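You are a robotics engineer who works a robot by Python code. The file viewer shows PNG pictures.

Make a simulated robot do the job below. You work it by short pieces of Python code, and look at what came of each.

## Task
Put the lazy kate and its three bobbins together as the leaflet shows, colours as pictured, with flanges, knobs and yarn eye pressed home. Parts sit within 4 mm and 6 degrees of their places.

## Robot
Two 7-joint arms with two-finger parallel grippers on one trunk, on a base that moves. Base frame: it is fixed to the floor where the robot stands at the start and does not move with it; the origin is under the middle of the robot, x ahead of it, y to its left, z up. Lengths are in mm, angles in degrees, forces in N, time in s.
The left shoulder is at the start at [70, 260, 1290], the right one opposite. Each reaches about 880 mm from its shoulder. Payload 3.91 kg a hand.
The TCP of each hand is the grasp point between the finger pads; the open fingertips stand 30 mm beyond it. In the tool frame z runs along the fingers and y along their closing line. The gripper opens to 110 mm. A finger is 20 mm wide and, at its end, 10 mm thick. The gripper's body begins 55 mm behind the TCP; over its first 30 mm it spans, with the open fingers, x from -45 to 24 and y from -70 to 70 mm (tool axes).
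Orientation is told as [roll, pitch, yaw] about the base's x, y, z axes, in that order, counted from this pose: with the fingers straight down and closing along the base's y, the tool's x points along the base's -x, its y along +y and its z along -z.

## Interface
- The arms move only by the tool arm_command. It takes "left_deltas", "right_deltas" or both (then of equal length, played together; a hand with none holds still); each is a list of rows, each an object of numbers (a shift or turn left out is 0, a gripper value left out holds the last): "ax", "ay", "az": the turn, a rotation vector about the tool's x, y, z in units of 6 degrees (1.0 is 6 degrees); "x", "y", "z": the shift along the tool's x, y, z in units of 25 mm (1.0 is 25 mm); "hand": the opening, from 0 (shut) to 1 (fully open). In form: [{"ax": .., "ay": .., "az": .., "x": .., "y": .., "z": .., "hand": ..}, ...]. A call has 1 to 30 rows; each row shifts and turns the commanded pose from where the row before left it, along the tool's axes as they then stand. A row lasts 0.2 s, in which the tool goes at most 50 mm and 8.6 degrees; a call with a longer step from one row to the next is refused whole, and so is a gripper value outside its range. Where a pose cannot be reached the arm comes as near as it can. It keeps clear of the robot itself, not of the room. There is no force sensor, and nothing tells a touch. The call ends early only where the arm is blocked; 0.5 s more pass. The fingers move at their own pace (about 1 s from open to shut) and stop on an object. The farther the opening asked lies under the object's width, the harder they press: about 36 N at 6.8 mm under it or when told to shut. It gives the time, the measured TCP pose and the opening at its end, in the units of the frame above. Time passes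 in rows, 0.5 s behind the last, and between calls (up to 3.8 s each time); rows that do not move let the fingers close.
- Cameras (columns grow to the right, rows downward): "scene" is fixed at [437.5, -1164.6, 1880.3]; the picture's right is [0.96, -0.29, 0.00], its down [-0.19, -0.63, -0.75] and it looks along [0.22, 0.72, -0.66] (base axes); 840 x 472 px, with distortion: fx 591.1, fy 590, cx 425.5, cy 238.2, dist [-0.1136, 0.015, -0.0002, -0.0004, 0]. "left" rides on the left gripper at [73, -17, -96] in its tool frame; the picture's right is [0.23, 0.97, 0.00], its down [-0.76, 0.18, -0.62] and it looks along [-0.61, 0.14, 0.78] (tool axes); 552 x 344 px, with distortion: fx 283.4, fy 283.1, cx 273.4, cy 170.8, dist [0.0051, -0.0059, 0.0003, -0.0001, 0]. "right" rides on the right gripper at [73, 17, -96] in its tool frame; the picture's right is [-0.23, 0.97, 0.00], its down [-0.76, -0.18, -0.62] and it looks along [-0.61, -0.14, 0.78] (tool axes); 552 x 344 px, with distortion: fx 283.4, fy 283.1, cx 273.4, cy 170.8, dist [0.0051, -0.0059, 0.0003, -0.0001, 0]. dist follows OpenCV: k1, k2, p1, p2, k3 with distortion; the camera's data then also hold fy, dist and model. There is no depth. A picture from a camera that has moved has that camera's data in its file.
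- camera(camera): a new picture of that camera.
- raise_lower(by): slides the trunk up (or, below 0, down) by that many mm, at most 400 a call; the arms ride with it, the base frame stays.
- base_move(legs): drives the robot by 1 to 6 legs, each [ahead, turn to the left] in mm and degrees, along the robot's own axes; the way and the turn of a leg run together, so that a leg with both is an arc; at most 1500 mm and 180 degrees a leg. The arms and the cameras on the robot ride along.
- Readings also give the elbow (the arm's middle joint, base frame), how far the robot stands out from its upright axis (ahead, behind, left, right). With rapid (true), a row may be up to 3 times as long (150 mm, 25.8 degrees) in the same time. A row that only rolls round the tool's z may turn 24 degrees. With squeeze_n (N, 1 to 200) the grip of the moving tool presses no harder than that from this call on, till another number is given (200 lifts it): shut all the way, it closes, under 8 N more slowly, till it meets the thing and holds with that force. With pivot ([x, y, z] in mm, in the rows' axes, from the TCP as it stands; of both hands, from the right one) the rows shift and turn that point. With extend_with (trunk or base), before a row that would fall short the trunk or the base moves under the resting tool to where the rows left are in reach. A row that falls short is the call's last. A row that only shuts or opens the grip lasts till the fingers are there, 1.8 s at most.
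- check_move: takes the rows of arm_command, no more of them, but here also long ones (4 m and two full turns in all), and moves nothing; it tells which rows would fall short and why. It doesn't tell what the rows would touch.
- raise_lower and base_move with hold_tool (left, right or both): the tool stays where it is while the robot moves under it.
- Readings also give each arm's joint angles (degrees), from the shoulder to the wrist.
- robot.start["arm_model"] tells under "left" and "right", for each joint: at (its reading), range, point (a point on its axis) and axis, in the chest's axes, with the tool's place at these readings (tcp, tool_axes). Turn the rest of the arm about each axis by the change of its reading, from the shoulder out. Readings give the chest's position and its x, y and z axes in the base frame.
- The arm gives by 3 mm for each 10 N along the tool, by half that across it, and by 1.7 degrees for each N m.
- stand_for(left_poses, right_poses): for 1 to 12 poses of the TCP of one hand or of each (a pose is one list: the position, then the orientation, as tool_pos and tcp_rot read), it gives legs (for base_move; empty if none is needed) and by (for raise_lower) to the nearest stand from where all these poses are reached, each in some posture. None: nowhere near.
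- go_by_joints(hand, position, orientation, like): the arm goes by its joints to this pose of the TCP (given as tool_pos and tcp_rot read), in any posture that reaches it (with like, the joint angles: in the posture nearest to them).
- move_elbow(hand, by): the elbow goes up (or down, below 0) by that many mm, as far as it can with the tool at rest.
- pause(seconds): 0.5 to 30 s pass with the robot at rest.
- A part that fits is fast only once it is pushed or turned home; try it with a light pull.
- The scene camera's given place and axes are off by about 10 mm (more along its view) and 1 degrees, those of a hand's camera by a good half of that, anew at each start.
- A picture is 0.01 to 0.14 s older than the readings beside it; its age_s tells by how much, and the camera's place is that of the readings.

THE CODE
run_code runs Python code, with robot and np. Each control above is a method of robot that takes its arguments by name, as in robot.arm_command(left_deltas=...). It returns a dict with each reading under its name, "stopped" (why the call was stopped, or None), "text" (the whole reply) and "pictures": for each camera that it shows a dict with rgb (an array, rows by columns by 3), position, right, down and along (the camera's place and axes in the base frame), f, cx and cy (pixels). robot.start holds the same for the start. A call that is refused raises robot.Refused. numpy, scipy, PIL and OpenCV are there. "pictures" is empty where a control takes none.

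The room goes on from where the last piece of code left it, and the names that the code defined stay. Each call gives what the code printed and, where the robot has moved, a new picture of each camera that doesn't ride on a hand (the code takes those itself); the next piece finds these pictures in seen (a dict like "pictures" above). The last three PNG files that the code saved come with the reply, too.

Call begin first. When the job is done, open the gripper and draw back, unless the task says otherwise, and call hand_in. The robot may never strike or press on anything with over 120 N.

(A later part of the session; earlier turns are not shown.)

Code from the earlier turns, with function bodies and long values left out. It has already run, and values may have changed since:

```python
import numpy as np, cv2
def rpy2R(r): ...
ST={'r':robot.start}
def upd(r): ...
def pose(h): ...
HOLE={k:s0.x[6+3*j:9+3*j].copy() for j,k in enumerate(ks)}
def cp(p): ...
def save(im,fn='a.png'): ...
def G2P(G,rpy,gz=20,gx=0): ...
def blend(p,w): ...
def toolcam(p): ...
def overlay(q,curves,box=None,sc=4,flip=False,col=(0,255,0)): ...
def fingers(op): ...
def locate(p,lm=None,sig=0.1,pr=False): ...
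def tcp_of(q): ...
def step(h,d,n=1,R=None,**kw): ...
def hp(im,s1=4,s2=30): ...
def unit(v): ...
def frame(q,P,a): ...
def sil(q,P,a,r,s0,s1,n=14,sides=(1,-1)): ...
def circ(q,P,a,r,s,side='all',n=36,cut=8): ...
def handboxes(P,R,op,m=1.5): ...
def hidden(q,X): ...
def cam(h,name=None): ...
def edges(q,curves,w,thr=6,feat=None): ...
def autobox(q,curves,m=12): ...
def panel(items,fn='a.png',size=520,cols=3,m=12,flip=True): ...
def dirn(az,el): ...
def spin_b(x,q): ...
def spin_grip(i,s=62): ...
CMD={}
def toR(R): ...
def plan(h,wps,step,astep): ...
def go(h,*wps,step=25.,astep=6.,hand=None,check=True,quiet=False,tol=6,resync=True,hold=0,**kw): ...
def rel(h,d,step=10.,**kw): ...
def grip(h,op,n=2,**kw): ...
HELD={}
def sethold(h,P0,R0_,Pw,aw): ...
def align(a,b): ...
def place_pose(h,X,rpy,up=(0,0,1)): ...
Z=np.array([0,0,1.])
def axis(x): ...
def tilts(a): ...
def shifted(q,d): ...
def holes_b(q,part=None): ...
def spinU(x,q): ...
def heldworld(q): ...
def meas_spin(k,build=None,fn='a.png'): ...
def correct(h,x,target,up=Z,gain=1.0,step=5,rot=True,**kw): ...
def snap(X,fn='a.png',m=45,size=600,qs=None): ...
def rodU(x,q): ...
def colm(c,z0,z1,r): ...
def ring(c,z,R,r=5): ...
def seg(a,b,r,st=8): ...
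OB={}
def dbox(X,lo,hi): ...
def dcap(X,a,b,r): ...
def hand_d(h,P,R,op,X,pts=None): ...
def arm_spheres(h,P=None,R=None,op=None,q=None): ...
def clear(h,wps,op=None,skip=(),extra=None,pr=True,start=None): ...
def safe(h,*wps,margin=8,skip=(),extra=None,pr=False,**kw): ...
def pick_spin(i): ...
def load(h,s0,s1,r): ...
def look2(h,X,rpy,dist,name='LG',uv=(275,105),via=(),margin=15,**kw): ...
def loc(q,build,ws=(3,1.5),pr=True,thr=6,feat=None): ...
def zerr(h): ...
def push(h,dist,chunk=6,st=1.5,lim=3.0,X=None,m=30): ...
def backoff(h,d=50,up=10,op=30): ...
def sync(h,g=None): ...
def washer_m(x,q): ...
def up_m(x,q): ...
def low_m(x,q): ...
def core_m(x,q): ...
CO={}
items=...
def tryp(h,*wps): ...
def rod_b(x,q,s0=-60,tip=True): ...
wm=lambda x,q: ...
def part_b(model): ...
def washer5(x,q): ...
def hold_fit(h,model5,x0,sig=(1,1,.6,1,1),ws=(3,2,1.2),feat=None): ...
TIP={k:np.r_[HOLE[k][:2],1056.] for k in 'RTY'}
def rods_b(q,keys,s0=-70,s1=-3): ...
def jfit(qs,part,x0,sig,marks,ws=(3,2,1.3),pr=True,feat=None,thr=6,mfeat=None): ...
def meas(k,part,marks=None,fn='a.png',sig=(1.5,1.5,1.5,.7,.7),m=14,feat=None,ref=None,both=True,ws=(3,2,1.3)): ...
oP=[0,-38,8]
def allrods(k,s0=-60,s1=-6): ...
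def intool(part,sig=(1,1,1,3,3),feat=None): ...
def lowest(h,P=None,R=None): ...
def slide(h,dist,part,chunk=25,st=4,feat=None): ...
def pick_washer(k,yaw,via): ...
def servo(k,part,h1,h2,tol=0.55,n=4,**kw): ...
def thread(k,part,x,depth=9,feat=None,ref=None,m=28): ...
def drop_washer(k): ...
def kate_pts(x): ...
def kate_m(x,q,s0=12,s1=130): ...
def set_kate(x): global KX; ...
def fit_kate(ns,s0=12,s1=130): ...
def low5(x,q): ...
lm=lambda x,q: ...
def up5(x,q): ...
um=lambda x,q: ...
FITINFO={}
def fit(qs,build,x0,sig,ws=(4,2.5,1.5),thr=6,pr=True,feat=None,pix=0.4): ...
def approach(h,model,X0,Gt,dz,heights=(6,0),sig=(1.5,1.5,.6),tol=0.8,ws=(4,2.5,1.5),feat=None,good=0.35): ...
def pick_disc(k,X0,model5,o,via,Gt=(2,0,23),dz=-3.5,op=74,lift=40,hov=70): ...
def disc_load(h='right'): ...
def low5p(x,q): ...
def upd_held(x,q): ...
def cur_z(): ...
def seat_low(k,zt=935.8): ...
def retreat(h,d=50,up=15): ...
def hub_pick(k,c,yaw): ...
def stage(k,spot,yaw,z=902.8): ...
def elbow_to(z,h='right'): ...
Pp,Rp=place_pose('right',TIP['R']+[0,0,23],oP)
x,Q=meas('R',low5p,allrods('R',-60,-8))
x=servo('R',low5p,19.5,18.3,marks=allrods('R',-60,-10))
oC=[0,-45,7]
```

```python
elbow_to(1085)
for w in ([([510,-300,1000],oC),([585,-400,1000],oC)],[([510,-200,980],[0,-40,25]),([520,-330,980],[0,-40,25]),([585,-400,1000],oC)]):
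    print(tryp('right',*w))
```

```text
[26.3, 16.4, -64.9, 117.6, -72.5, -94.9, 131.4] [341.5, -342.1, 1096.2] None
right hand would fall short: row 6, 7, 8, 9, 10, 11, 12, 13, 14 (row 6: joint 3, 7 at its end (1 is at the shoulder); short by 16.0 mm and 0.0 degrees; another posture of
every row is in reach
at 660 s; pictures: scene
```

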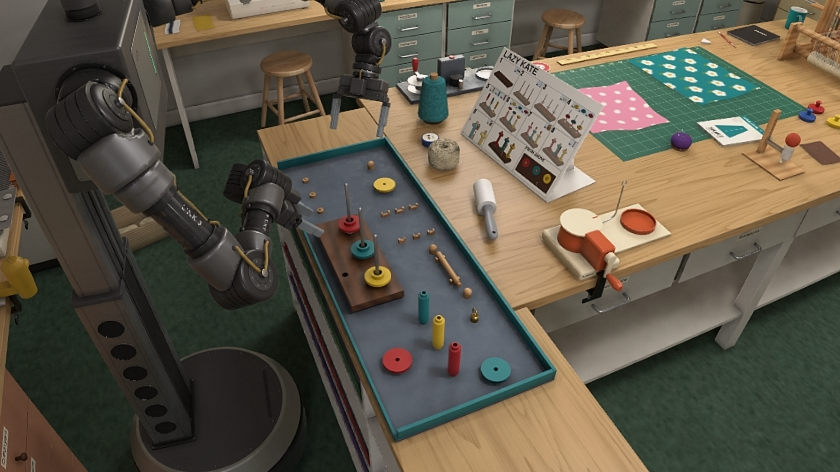

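```python
safe('right',([510,-200,980],[0,-40,25]),step=10,astep=3,hand=42)
safe('right',([520,-330,980],[0,-40,25]),([585,-400,1000],[0,-45,20]),step=10,astep=3,hold=2,pr=True)
cam('right','CO1')
safe('right',([600,-480,1000],[0,-45,20]),step=10,hold=2);cam('right','CO2')
def core_full(x,q):
    P=np.array(x[:3]);r,rs,l0,l1,L=x[3:8]
    return sil(q,P,Z,r,l0+3,l1-3,20)+circ(q,P,Z,r,l0,'near',24,15)+circ(q,P,Z,rs,0.5,'near',20,15)+sil(q,P,Z,rs,2,5,4)+circ(q,P,Z,r,l1,'near',24,15)+circ(q,P,Z,4.3,L,'all',16)
items=[];CF={}
for k,ns in(('coreT',['CO1','CO2','K1','P6']),('coreY',['CO1','CO2','K1','P6']),('coreR',['CO1','CO2','P6','P3'])):
    qs=[cp(n) for n in ns];CF[k]=fit(qs,core_full,[*CO[k][:2],886.7,11.9,8,10,87,95.3],[1.5,1.5,1.5,.5,1,2,2,2],ws=(3,2,1.2));items.append((qs[0 if k!='coreR' else 1],core_full(CF[k],qs[0 if k!='coreR' else 1])))
panel(items,size=600,m=8)
```

```text
right t 665.8 [ 510.8 -201.3  981. ] err [ 0.8 -1.3  1. ] [  0.3 -39.9  24.5] op 42.0 q [  62   48 -124  126   13  -58   80] elb [ 400 -525 1278]
  clr finger:38(kate) body:84(rodY) cam:147(rim) wrist:135(rodY) arm:169(rodY)
  clr finger:47(kate) body:108(rim) cam:121(rim) wrist:145(rim) arm:184(rim)
right t 670.8 [ 586.8 -399.3 1000.4] err [1.8 0.7 0.4] [ -0.2 -44.9  20.3] op 42.0 q [  68   70 -118  110    5  -24   81] elb [ 303 -608 1347]
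right t 673.1 [ 600.2 -480.1 1000.7] err [ 0.2 -0.1  0.7] [ -0.1 -45.   19.9] op 42.0 q [  68   74 -117   99    3  -10   82] elb [ 280 -616 1362]
fit [ 691.75 -365.37  887.67   11.76    8.63   10.22   86.79   94.43] sd [0.09 0.06 0.2  0.05 0.11 0.23 0.23 0.23] n [90, 94, 96, 92] mad 0.35
fit [ 701.02 -440.23  886.82   12.08    8.19   10.96   86.4    94.91] sd [0.1  0.05 0.18 0.05 0.12 0.21 0.21 0.21] n [49, 94, 89, 91] mad 0.26
fit [ 709.24 -514.95  887.79   11.7     8.69    9.76   86.08   94.43] sd [0.06 0.04 0.2  0.04 0.11 0.24 0.24 0.23] n [55, 58, 91, 84] mad 0.17
at 673 s; pictures: scene, a.png
```

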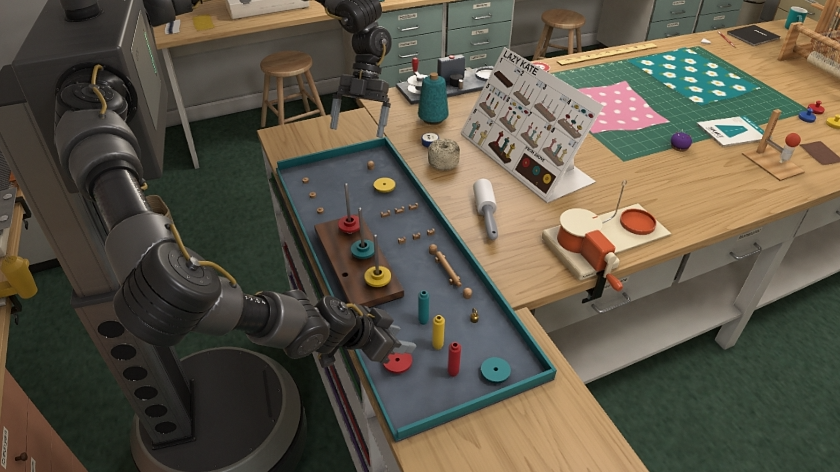

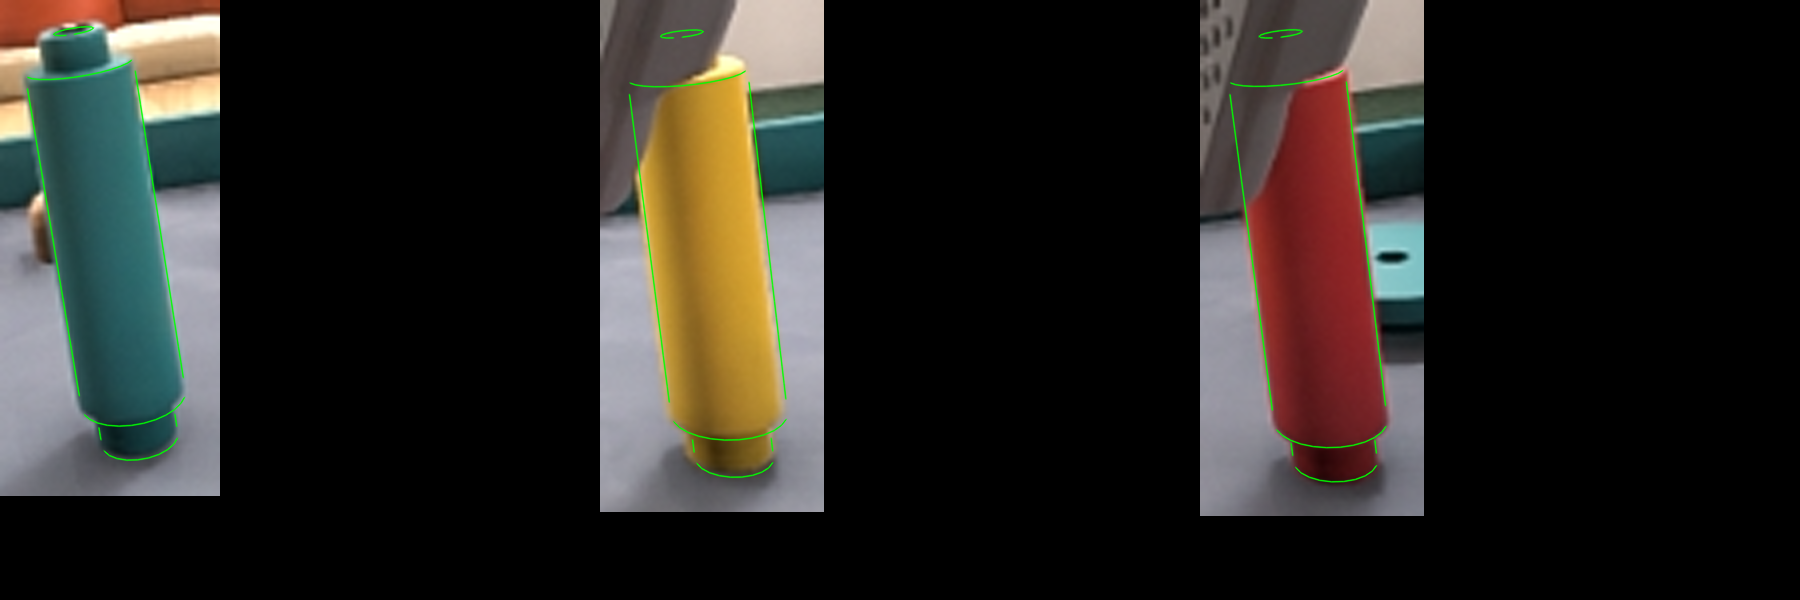

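```python
def core5(x,q):
    P=np.array(x[:3]);a=axis(x)
    return sil(q,P,a,11.9,12,84,36)+circ(q,P,a,11.9,10.2,'near',28,12)+circ(q,P,a,8.7,0.5,'near',24,12)+sil(q,P,a,8.8,1.5,5.5,5)
cm=lambda x,q:core5([*x[:3],0,0],q)
def pick_core(k,o,via=(),L=46,Gt=(0,0,19)):
    X0=np.r_[CF[k][:2],887.3];R=rpy2R(o);f=R[:,2].copy();f[2]=0;f=unit(f);Pg=G2P(X0+[0,0,L],o,Gt[2],Gt[0])
    safe('right',*via,(Pg-f*55+[0,0,10],o),step=10,astep=3,hold=2,hand=46,pr=True)
    assert clear('right',[(Pg,o)],skip=[k])>8;t=tryp('right',(Pg,o),(Pg+[0,0,120],o));assert 'every' in t,t
    for b in (28,0,0,0):
        q=cp(cam('right'));X=fit([q],cm,X0,[1,1,.5],pr=False);P,Rr=tcp_of(q);e=X+[0,0,L]-(P+Rr@np.array(Gt));print(' nominal',X-X0,'to go',e,'good %.2f'%FITINFO['good']);assert FITINFO['good']>0.35
        if b==0 and np.linalg.norm(e)<1.0: break
        rel('right',e-f*b,step=5,hold=2,quiet=True)
    grip('right',0,squeeze_n=200);assert ST['r']['right_opening']>18
    x,q1=hold_fit('right',core5,[*X,0,0],sig=(.7,.7,.5,.4,.4))
    rel('right',[0,0,8],step=2.5,quiet=True);rel('right',[0,0,112],step=10,hold=1);OB.pop(k)
    q2=cp(cam('right'));e,x2=intool(core5,sig=(.7,.7,.7,.7,.7));print('slip',e)
    panel([(q,cm(X,q)),(q2,core5(x2,q2))],size=600,m=25)
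pick_core('coreY',[0,-45,15])
```

```text
clr finger:30(upR) body:72(coreR) cam:62(rim) wrist:97(rim) arm:131(rim)
right t 675.0 [ 636.8 -458.4  957.2] err [ 1.88 -0.46  0.46] [  0.  -45.2  15.1] op 45.9 q [  64   64 -118   91    8  -14   88] elb [ 330 -592 1329]
  clr finger:22(coreR) body:26(coreR) cam:44(rim) wrist:78(coreR) arm:117(coreR)
 nominal [-0.   -0.45  0.28] to go [ 51.14  14.59 -10.04] good 0.75
 nominal [ 0.56 -0.21  0.03] to go [27.89  7.92  0.4 ] good 0.79
 nominal [ 0.04 -0.1  -0.34] to go [ 0.12 -0.73  0.83] good 0.89
 nominal [ 1.02  0.21 -0.27] to go [ 1.24  0.79 -1.49] good 0.90
right opening 22.6 None
fit [ 702.26 -439.61  886.64    3.25   -0.38] sd [0.53 0.09 0.34 0.81 0.11] n [65] mad 0.19
held [32.96  0.21 52.11] [-0.75 -0.02 -0.67]
right t 684.9 [ 689.  -444.2 1065.1] err [ 0.73 -1.58 -1.33] [  0.  -45.   15.1] op 22.6 q [  80   67 -114   98  -13  -16   94] elb [ 338 -597 1381]
slip [-3.17 -0.7   1.7  -0.02  0.35]
at 685 s; pictures: scene, a.png
```

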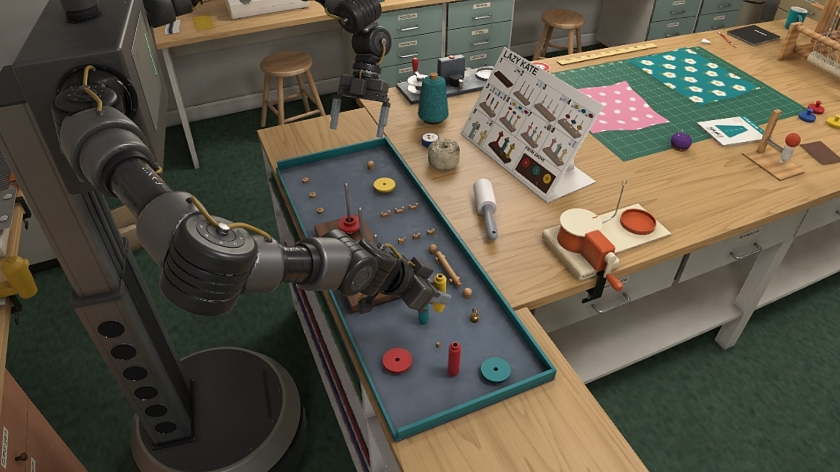

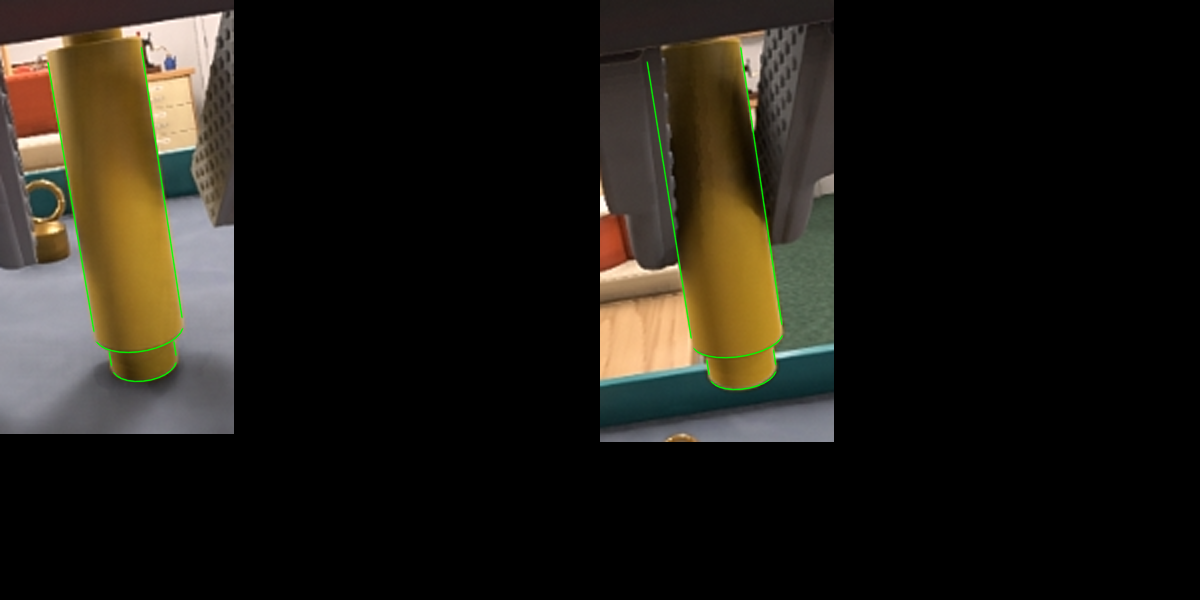

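```python
P,R=pose('right');HELD['right']=[np.array([32.6,0.2,51.6]),R.T@Z];print(HELD)
oY=[0,-45,48]
Pp,Rp=place_pose('right',TIP['Y']+[0,0,8],oY)
w=[([610,-360,1160],[0,-45,35]),(Pp+[0,0,30],Rp)]
print(tryp('right',*w,(Pp-[0,0,135],Rp)))
safe('left',([640,60,1230],[0,-30,-100]),step=25)
safe('right',*w,step=12,astep=4,hold=2,extra=load('right',0,95,12),pr=True)
look2('left',TIP['Y']+[0,0,15],[0,-38,-72],280,pr=True)
go('right',(Pp,Rp),step=6,hold=2)
def core5p(x,q):
    C=core5(x,q)
    if q['h']=='left': P=np.array(x[:3]);a=axis(x);C+=circ(q,P,a,4.3,94.5,'all',16)+circ(q,P,a,7,94.5,'all',20)
    return C
x,Q=meas('Y',core5p,allrods('Y',-60,-5),sig=(1.5,1.5,1.5,1.2,1.2))
```

```text
{'right': [array([32.6,  0.2, 51.6]), array([-0.71, -0.  , -0.71])]}
every row is in reach
left t 686.4 [ 639.3   59.5 1231.1] err [-0.7 -0.5  1.1] [  0.1 -29.6 -99.8] op 110.1 q [ 98  25 -96  94 -60  21  67] elb [ 524  389 1469]
  clr finger:73(coreT) body:123(coreR) cam:168(rim) wrist:171(coreR) arm:211(coreR) load:53(coreT)
  clr finger:68(rodY) body:136(rodY) cam:165(rodY) wrist:169(rodY) arm:213(rodY) load:24(rodY)
right t 691.5 [ 614.8 -255.1 1153.9] err [ 3.16 -0.75  0.36] [  0.1 -45.2  48.1] op 22.6 q [  94   62 -115  122  -25  -14   90] elb [ 370 -582 1421]
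  clr finger:83(other) body:86(other) cam:154(rodR) wrist:132(other) arm:168(other)
left t 693.5 [ 565.4 -120.7 1170. ] err [-1.95  2.2   1.91] [ -0.2 -38.1 -71.9] op 110.1 q [ 86   6 -93 105 -52 -20 110] elb [ 553  266 1396]
right t 695.9 [ 612.3 -254.4 1124.9] err [ 0.66 -0.05  1.36] [  0.1 -45.2  48.1] op 22.5 q [  91   61 -117  120  -20  -15   87] elb [ 375 -578 1406]
jfit sd [0.14 0.15 0.45 0.15 0.15] cams [ 0.6   0.13 -0.34 -0.87 -0.4   0.34] n [(72, 49), (109, 42)]
pred [-0.38  0.21  9.47 -0.04 -0.18] meas [-0.32 -0.55  9.51 -0.04 -0.47]
   in tool [33.06  0.06 50.62] held [32.6  0.2 51.6]
at 696 s; pictures: scene, a.png
```

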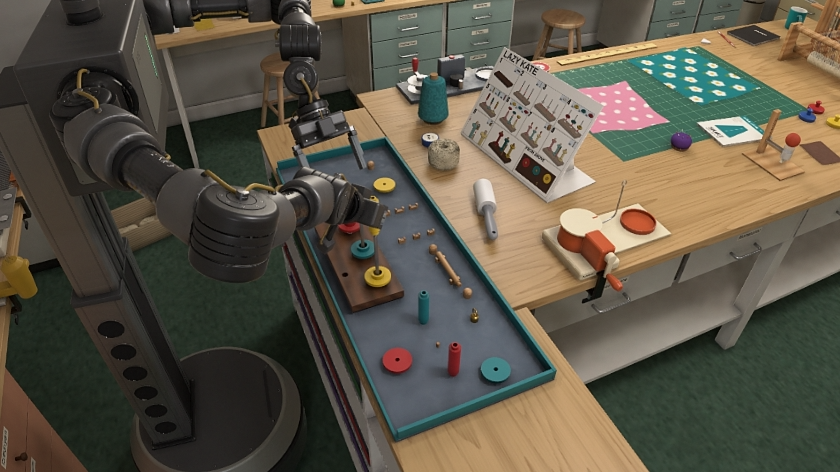

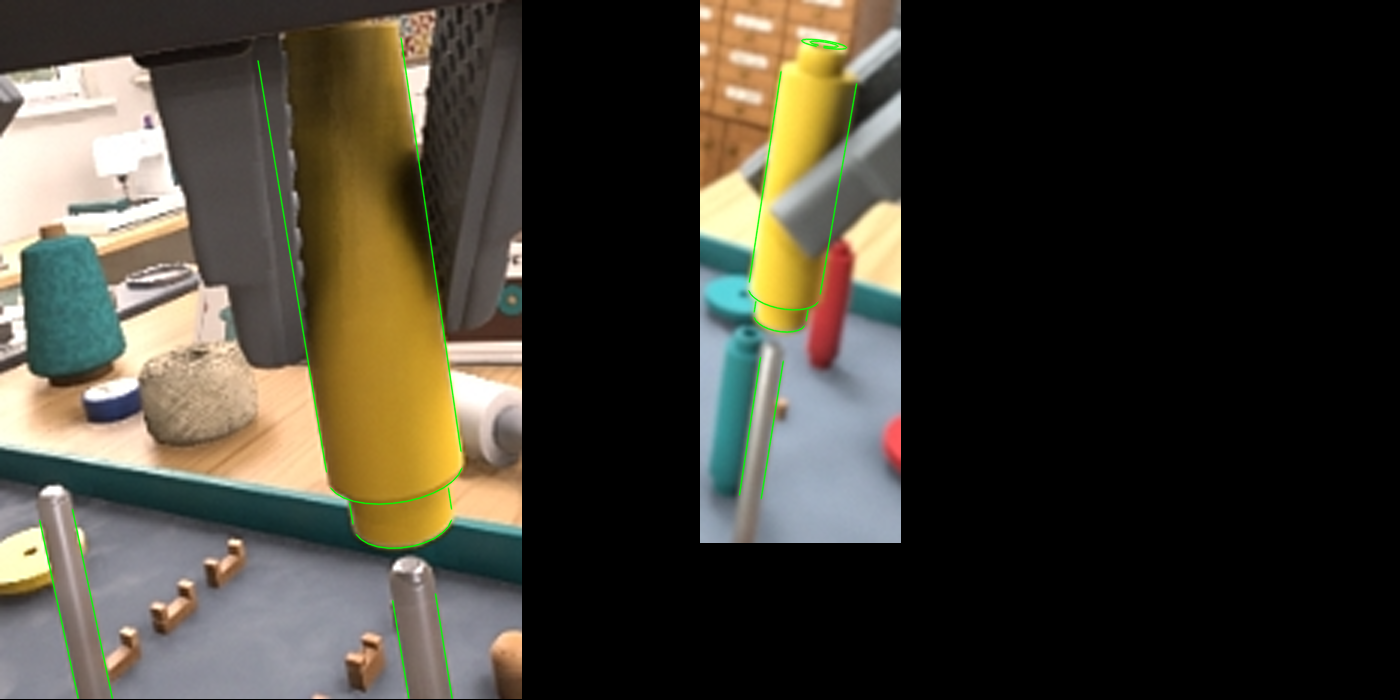

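```python
def servo(k,part,h1,h2,tol=0.55,n=4,rtol=1.2,**kw):
    ref=kw.get('ref',TIP.get(k));x,Q=meas(k,part,**kw)
    for i in range(n):
        correct('right',x,ref+[0,0,h1 if i%2==0 else h2],rot=np.hypot(*x[3:5])>rtol,gain=1 if i==0 else .7,hold=2,quiet=True)
        x,Q=meas(k,part,**kw)
        if np.hypot(*(x[:2]-ref[:2]))<tol and np.hypot(*x[3:5])<max(rtol,.5): break
    return x
def zslip(part):
    q=cp(cam('right'));x0=heldworld(q);x=fit([q],part,x0,(.05,.05,3,.05,.05),ws=(4,2,1.2),pr=False);return x[2]-x0[2],x[2],FITINFO['good']
def descend(part,steps,st=2.0,lim=3.0,X=None,m=40):
    e0=zerr('right');ims=[]
    for d in steps:
        d=np.array([0,0,-d]) if np.isscalar(d) else np.array(d)
        rel('right',d,step=st,hold=1,quiet=True,tol=25);s,z,g=zslip(part);print(' z %.1f slip %.1f good %.2f lag %.1f'%(z,s,g,zerr('right')),(pose('right')[0]-CMD['right'][0])[:2])
        if X is not None: ims.append(snap(X,None,m,400))
        if zerr('right')>lim or s>2: print('STOP');break
    if ims:
        ims=ims[-4:]
        if len(ims)%2: ims.append(ims[-1]*0)
        save(np.vstack([np.hstack(ims[i:i+2]) for i in range(0,len(ims),2)]),'b.png')
    return zerr('right')<=lim and s<=2
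upd_held(x,Q[0])
x=servo('Y',core5p,4,2.7,rtol=0.4,marks=allrods('Y',-60,-5),sig=(1.5,1.5,1.5,1.2,1.2))
d=-(x[:2]-TIP['Y'][:2])*.6
ok=descend(core5,[[d[0],d[1],-3],3,3,5],st=1.5,X=TIP['Y'])
if ok:
    D=cur_z()-949;ok=descend(core5,[D/5]*5,st=3,lim=4,X=HOLE['Y']+[0,0,40])
```

```text
jfit sd [0.14 0.15 0.45 0.15 0.15] cams [ 0.59  0.12 -0.45 -0.99 -0.15  0.51] n [(72, 50), (110, 42)]
pred [-0.96 -0.65  9.84 -0.03 -0.47] meas [-0.34 -0.59  9.41 -0.07 -0.48]
   in tool [33.07  0.06 50.6 ] held [33.06  0.06 50.62]
jfit sd [0.14 0.14 0.45 0.15 0.15] cams [-0.15 -0.39  0.11 -0.96 -0.22 -0.14] n [(73, 61), (110, 43)]
pred [ 0.46 -0.26  2.8   0.15  0.07] meas [ 0.28 -0.65  2.97 -0.08  0.13]
   in tool [33.02 -0.03 50.54] held [33.06  0.06 50.62]
jfit sd [0.14 0.14 0.45 0.15 0.15] cams [ 0.79  0.57  0.26 -1.19  0.16 -0.31] n [(73, 61), (109, 42)]
pred [-1.04 -0.57  2.74  0.16  0.11] meas [-0.09  0.02  3.03 -0.04  0.22]
   in tool [33.02 -0.05 50.7 ] held [33.06  0.06 50.62]
 z 1056.1 slip 0.0 good 0.77 lag 0.1 [0.99 0.53]
 z 1053.4 slip 0.0 good 0.82 lag 0.5 [0.49 0.13]
 z 1050.2 slip 0.1 good 0.77 lag 0.9 [1.19 0.03]
 z 1044.2 slip 0.1 good 0.74 lag -1.0 [ 0.79 -0.47]
 z 1026.4 slip 0.2 good 0.78 lag 1.0 [ 0.49 -1.37]
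 z 1007.6 slip 0.2 good 0.72 lag 1.5 [ 1.39 -0.87]
 z 987.9 slip 0.3 good 0.85 lag -0.4 [-0.31  0.43]
 z 970.0 slip 0.2 good 0.74 lag 1.6 [-0.11 -0.57]
 z 950.9 slip 0.2 good 0.76 lag 2.2 [ 1.99 -0.57]
at 710 s; pictures: scene, a.png, b.png
```

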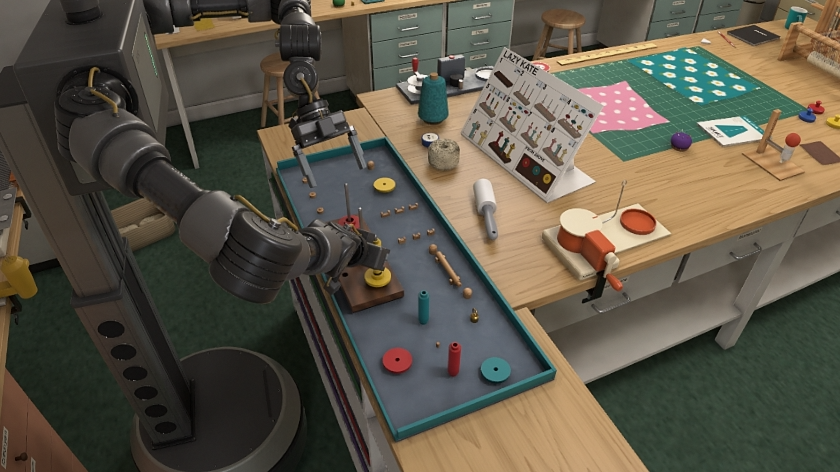

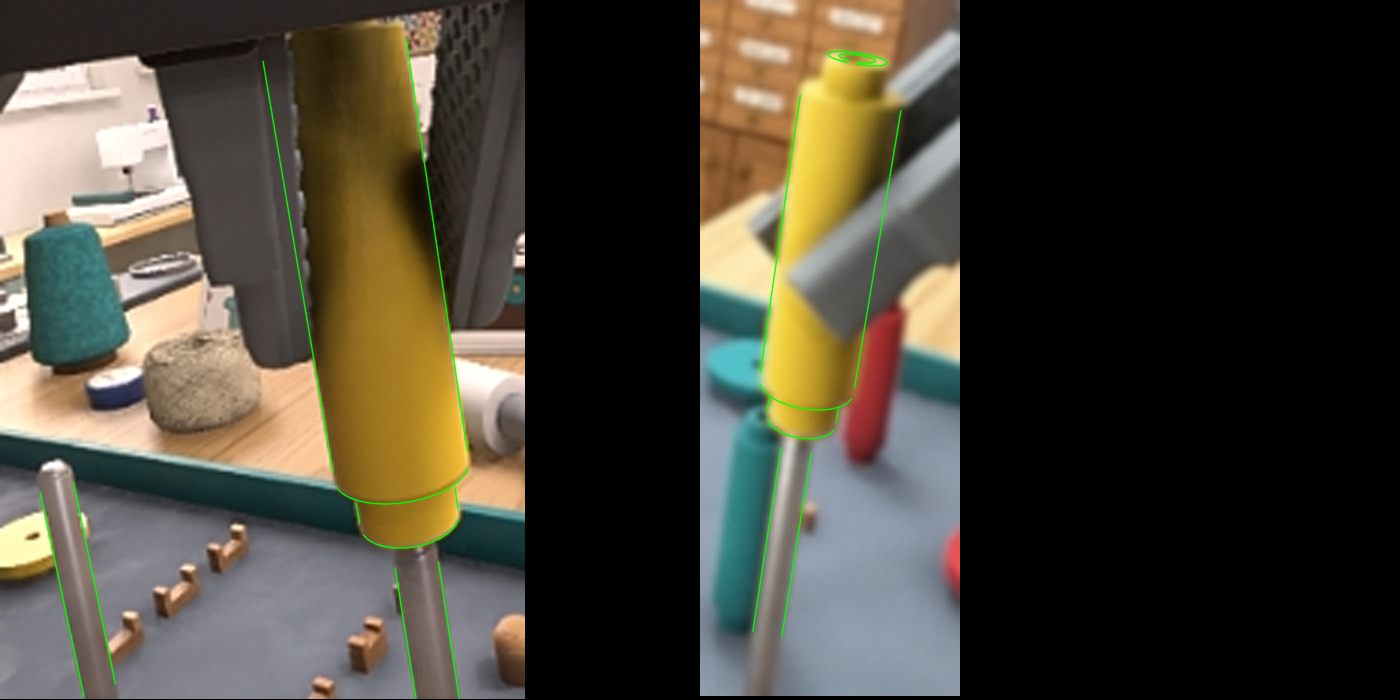

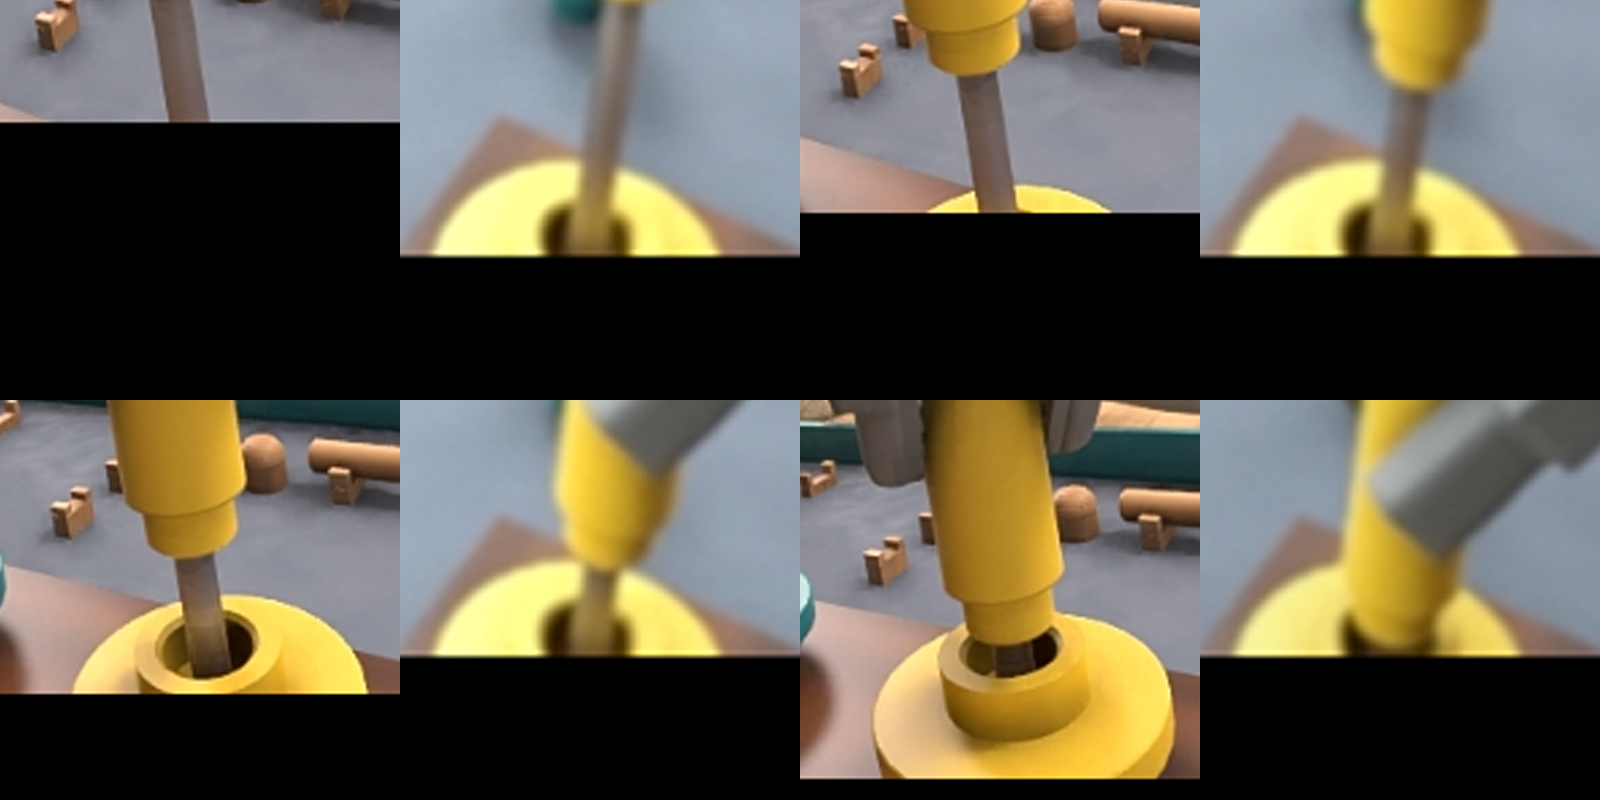

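```python
def press(X,steps,lim=9,m=20,size=330,cols=5,st=1.5,fn='a.png'):
    ims=[]
    for d in steps:
        rel('right',[0,0,-d],step=st,hold=1,quiet=True,tol=25);q=cp(cam('right'));x=heldworld(q)
        print(' z %.1f lag %.1f'%(x[2],zerr('right')),(pose('right')[0]-CMD['right'][0])[:2],ST['r']['right_tcp_rot'])
        im=snap(X,None,m,size,qs=[q]);cv2.putText(im,'%.1f'%zerr('right'),(5,20),0,.6,(0,0,0),2);ims.append(im)
        if zerr('right')>lim: break
    while len(ims)%cols: ims.append(ims[-1]*0)
    save(np.vstack([np.hstack(ims[i:i+cols]) for i in range(0,len(ims),cols)]),fn)
press(HOLE['Y']+[0,0,32],[3,3,3,3,2,2,2,2],lim=7)
```

```text
z 947.1 lag 0.1 [ 0.79 -0.27] [-0.2, -44.7, 48.4]
 z 944.7 lag 1.8 [ 1.69 -0.47] [-0.1, -44.8, 48.3]
 z 941.5 lag 2.0 [ 2.79 -1.17] [-0.1, -44.7, 48.4]
 z 939.1 lag 2.0 [ 1.49 -0.27] [-0.1, -44.7, 48.3]
 z 937.7 lag 2.1 [ 1.79 -1.17] [0.0, -44.7, 48.2]
 z 934.9 lag 1.3 [ 1.29 -0.67] [0.0, -44.8, 48.2]
 z 934.6 lag 2.9 [ 1.09 -0.67] [-0.1, -45.1, 48.2]
 z 934.5 lag 4.8 [ 0.99 -0.47] [-0.4, -45.0, 48.4]
at 716 s; pictures: scene, a.png
```

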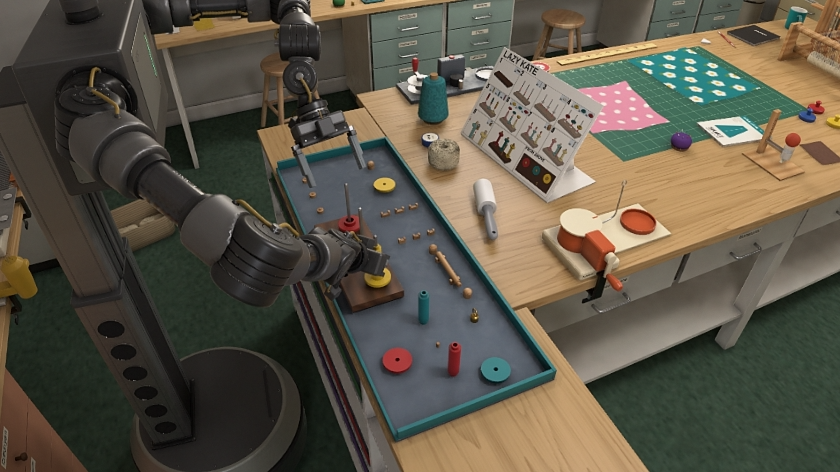

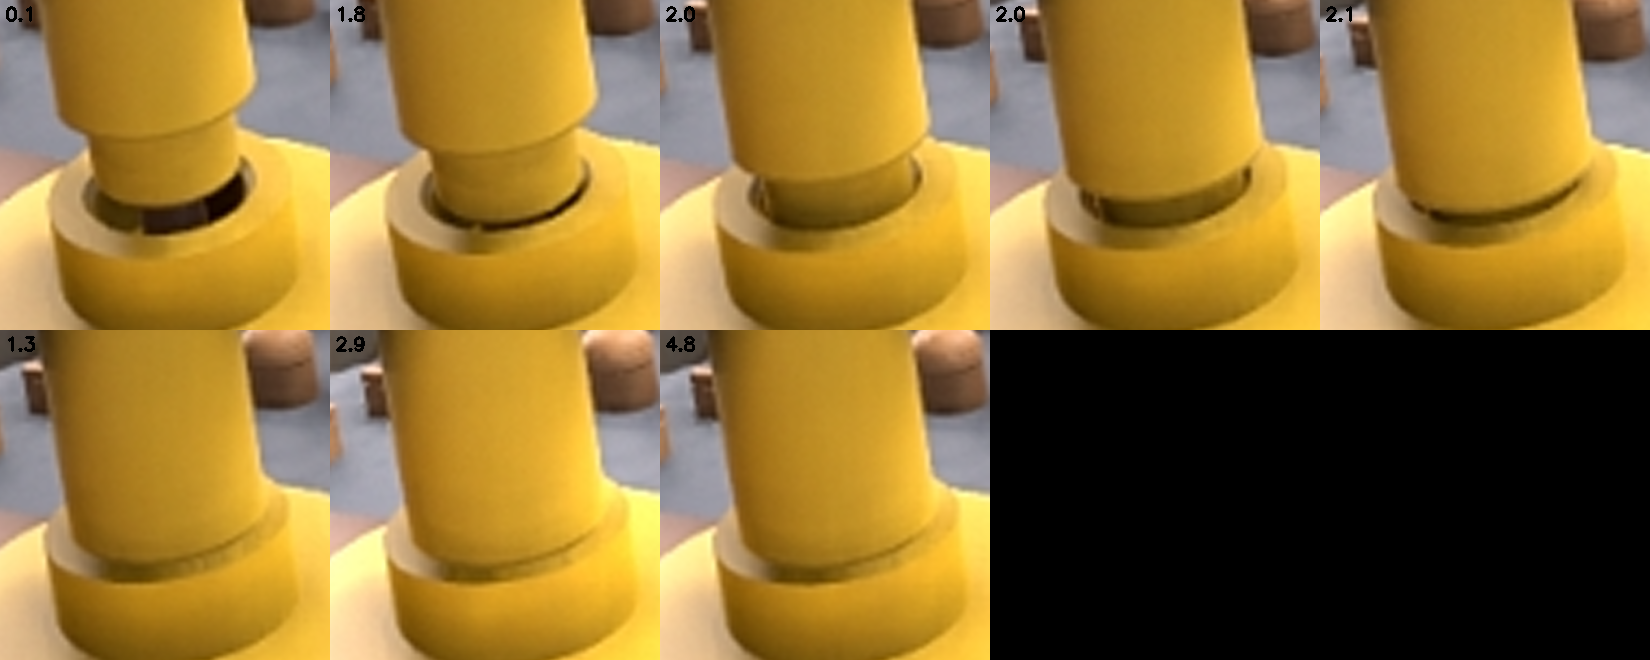

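```python
press(HOLE['Y']+[0,0,24],[2,2,-7.5,-3,-3],lim=11,m=38,size=400,cols=3)
```

```text
z 935.4 lag 8.0 [ 0.89 -0.07] [-0.5, -45.2, 48.5]
 z 935.1 lag 10.0 [ 0.89 -0.17] [-0.5, -45.3, 48.5]
 z 935.2 lag 2.8 [ 1.39 -0.07] [-0.2, -44.8, 48.3]
 z 937.6 lag 2.9 [ 0.79 -0.37] [-0.3, -44.7, 48.3]
 z 941.0 lag 2.5 [1.29 0.33] [-0.2, -44.7, 48.3]
at 720 s; pictures: scene, a.png
```

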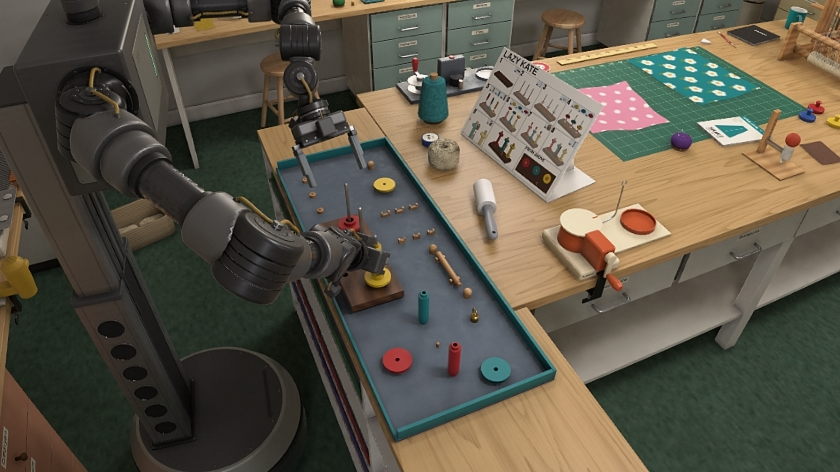

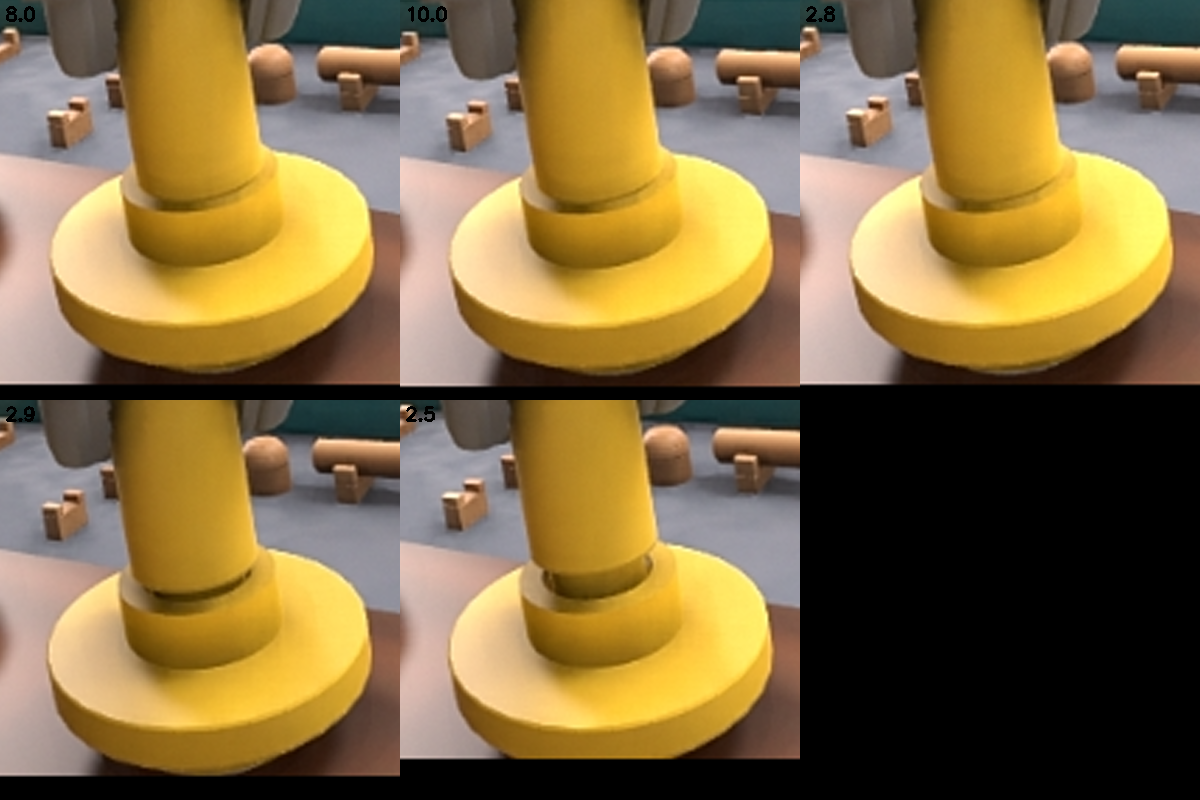

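```python
press(HOLE['Y']+[0,0,24],[6,4,4,3,0,-11,-3,-3],lim=16,m=38,size=400,cols=4)
```

```text
z 934.8 lag 2.3 [ 0.39 -0.47] [-0.1, -44.9, 48.3]
 z 934.4 lag 5.9 [ 0.19 -0.57] [-0.4, -45.2, 48.4]
 z 934.8 lag 9.8 [ 0.09 -0.57] [-0.5, -45.4, 48.4]
 z 934.2 lag 12.1 [ 0.09 -1.27] [-0.6, -45.4, 48.4]
 z 934.2 lag 12.1 [ 0.19 -1.17] [-0.6, -45.4, 48.4]
 z 936.4 lag 3.8 [ 1.49 -1.37] [-0.4, -44.8, 48.5]
 z 937.5 lag 2.3 [ 1.79 -0.37] [-0.3, -44.7, 48.3]
 z 941.7 lag 3.5 [1.19 0.13] [-0.5, -44.6, 48.6]
at 728 s; pictures: scene, a.png
```

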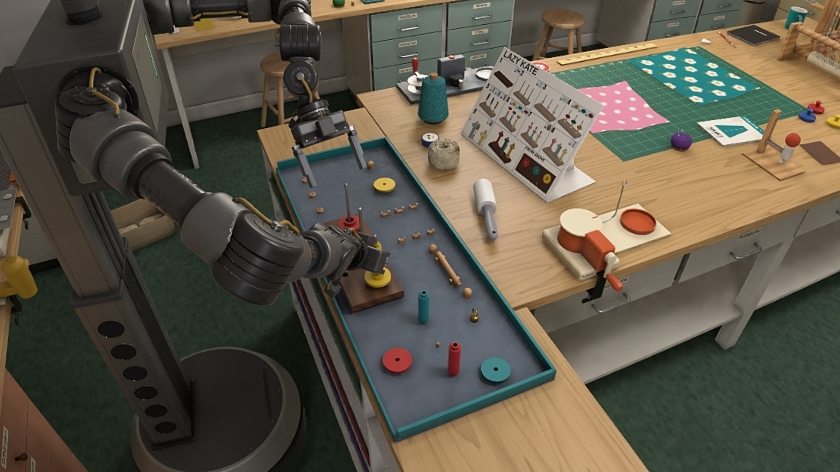

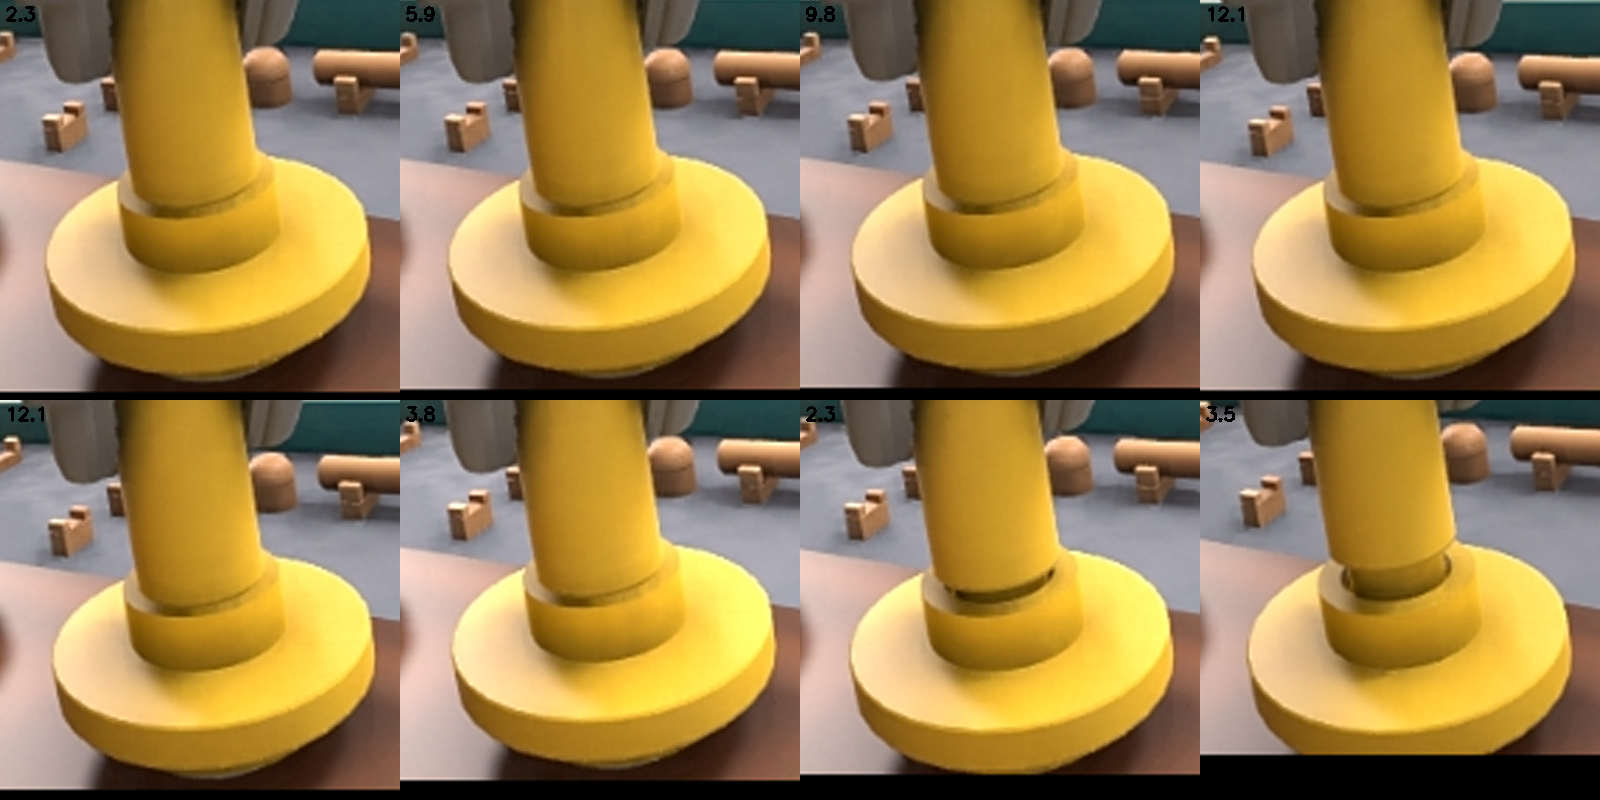

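```python
press(HOLE['Y']+[0,0,24],[6,4,-3],lim=16,m=38,size=400,cols=3,fn='b.png')
grip('right',46);retreat('right',55,8)
OB['coreYon']=colm(HOLE['Y'],945,1031,12)
safe('right',([590,-400,1020],[0,-45,30]),step=12,astep=4)
pick_core('coreR',[0,-45,12])
P,R=pose('right');print(HELD,R.T@Z)
```

```text
z 935.6 lag 3.0 [ 1.49 -1.17] [-0.3, -44.6, 48.5]
 z 935.2 lag 6.6 [ 1.19 -1.37] [-0.5, -45.0, 48.5]
 z 935.8 lag 3.9 [ 1.59 -1.17] [-0.3, -44.8, 48.3]
right opening 45.5 None
right t 733.9 [ 577.  -295.   999.8] err [ 1.45  0.77 -2.01] [ -0.2 -44.8  48.3] op 45.5 q [  71   62 -121  110   -1  -11   69] elb [ 353 -580 1343]
right t 736.1 [ 590.2 -399.5 1019.7] err [ 0.2  0.5 -0.3] [ -0.1 -44.8  30. ] op 45.5 q [  73   72 -120  109    0  -14   77] elb [ 299 -613 1367]
  clr finger:31(coreR) body:62(rim) cam:62(rim) wrist:97(rim) arm:131(rim)
right t 739.9 [ 643.5 -528.6  958.4] err [1.2  0.58 1.66] [  0.  -45.   11.8] op 45.5 q [  65   66 -119   82    8   -6   91] elb [ 318 -594 1335]
  clr finger:43(upR) body:53(rim) cam:44(rim) wrist:94(rim) arm:118(rim)
 nominal [ 0.92  0.69 -0.07] to go [ 54.49  11.99 -11.21] good 0.94
 nominal [-0.22  0.51  1.8 ] to go [26.97  4.66  0.55] good 0.88
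 nominal [-0.66  0.66  1.13] to go [0.22 0.5  0.29] good 0.90
right opening 22.7 None
fit [ 708.95 -515.4   888.26    0.17   -0.05] sd [0.48 0.07 0.28 0.44 0.1 ] n [75] mad 0.21
held [32.24  0.22 50.64] [-0.71 -0.   -0.71]
right t 748.4 [ 695.6 -518.2 1066.6] err [-0.78  0.16  0.53] [  0.1 -44.9  11.8] op 22.7 q [  82   69 -117   89  -11   -7   94] elb [ 324 -604 1386]
slip [ 0.51 -0.11 -1.06  3.05  0.1 ]
{'right': [array([32.24,  0.22, 50.64]), array([-0.71, -0.  , -0.71])]} [-0.71  0.   -0.71]
at 748 s; pictures: scene, b.png, a.png
```

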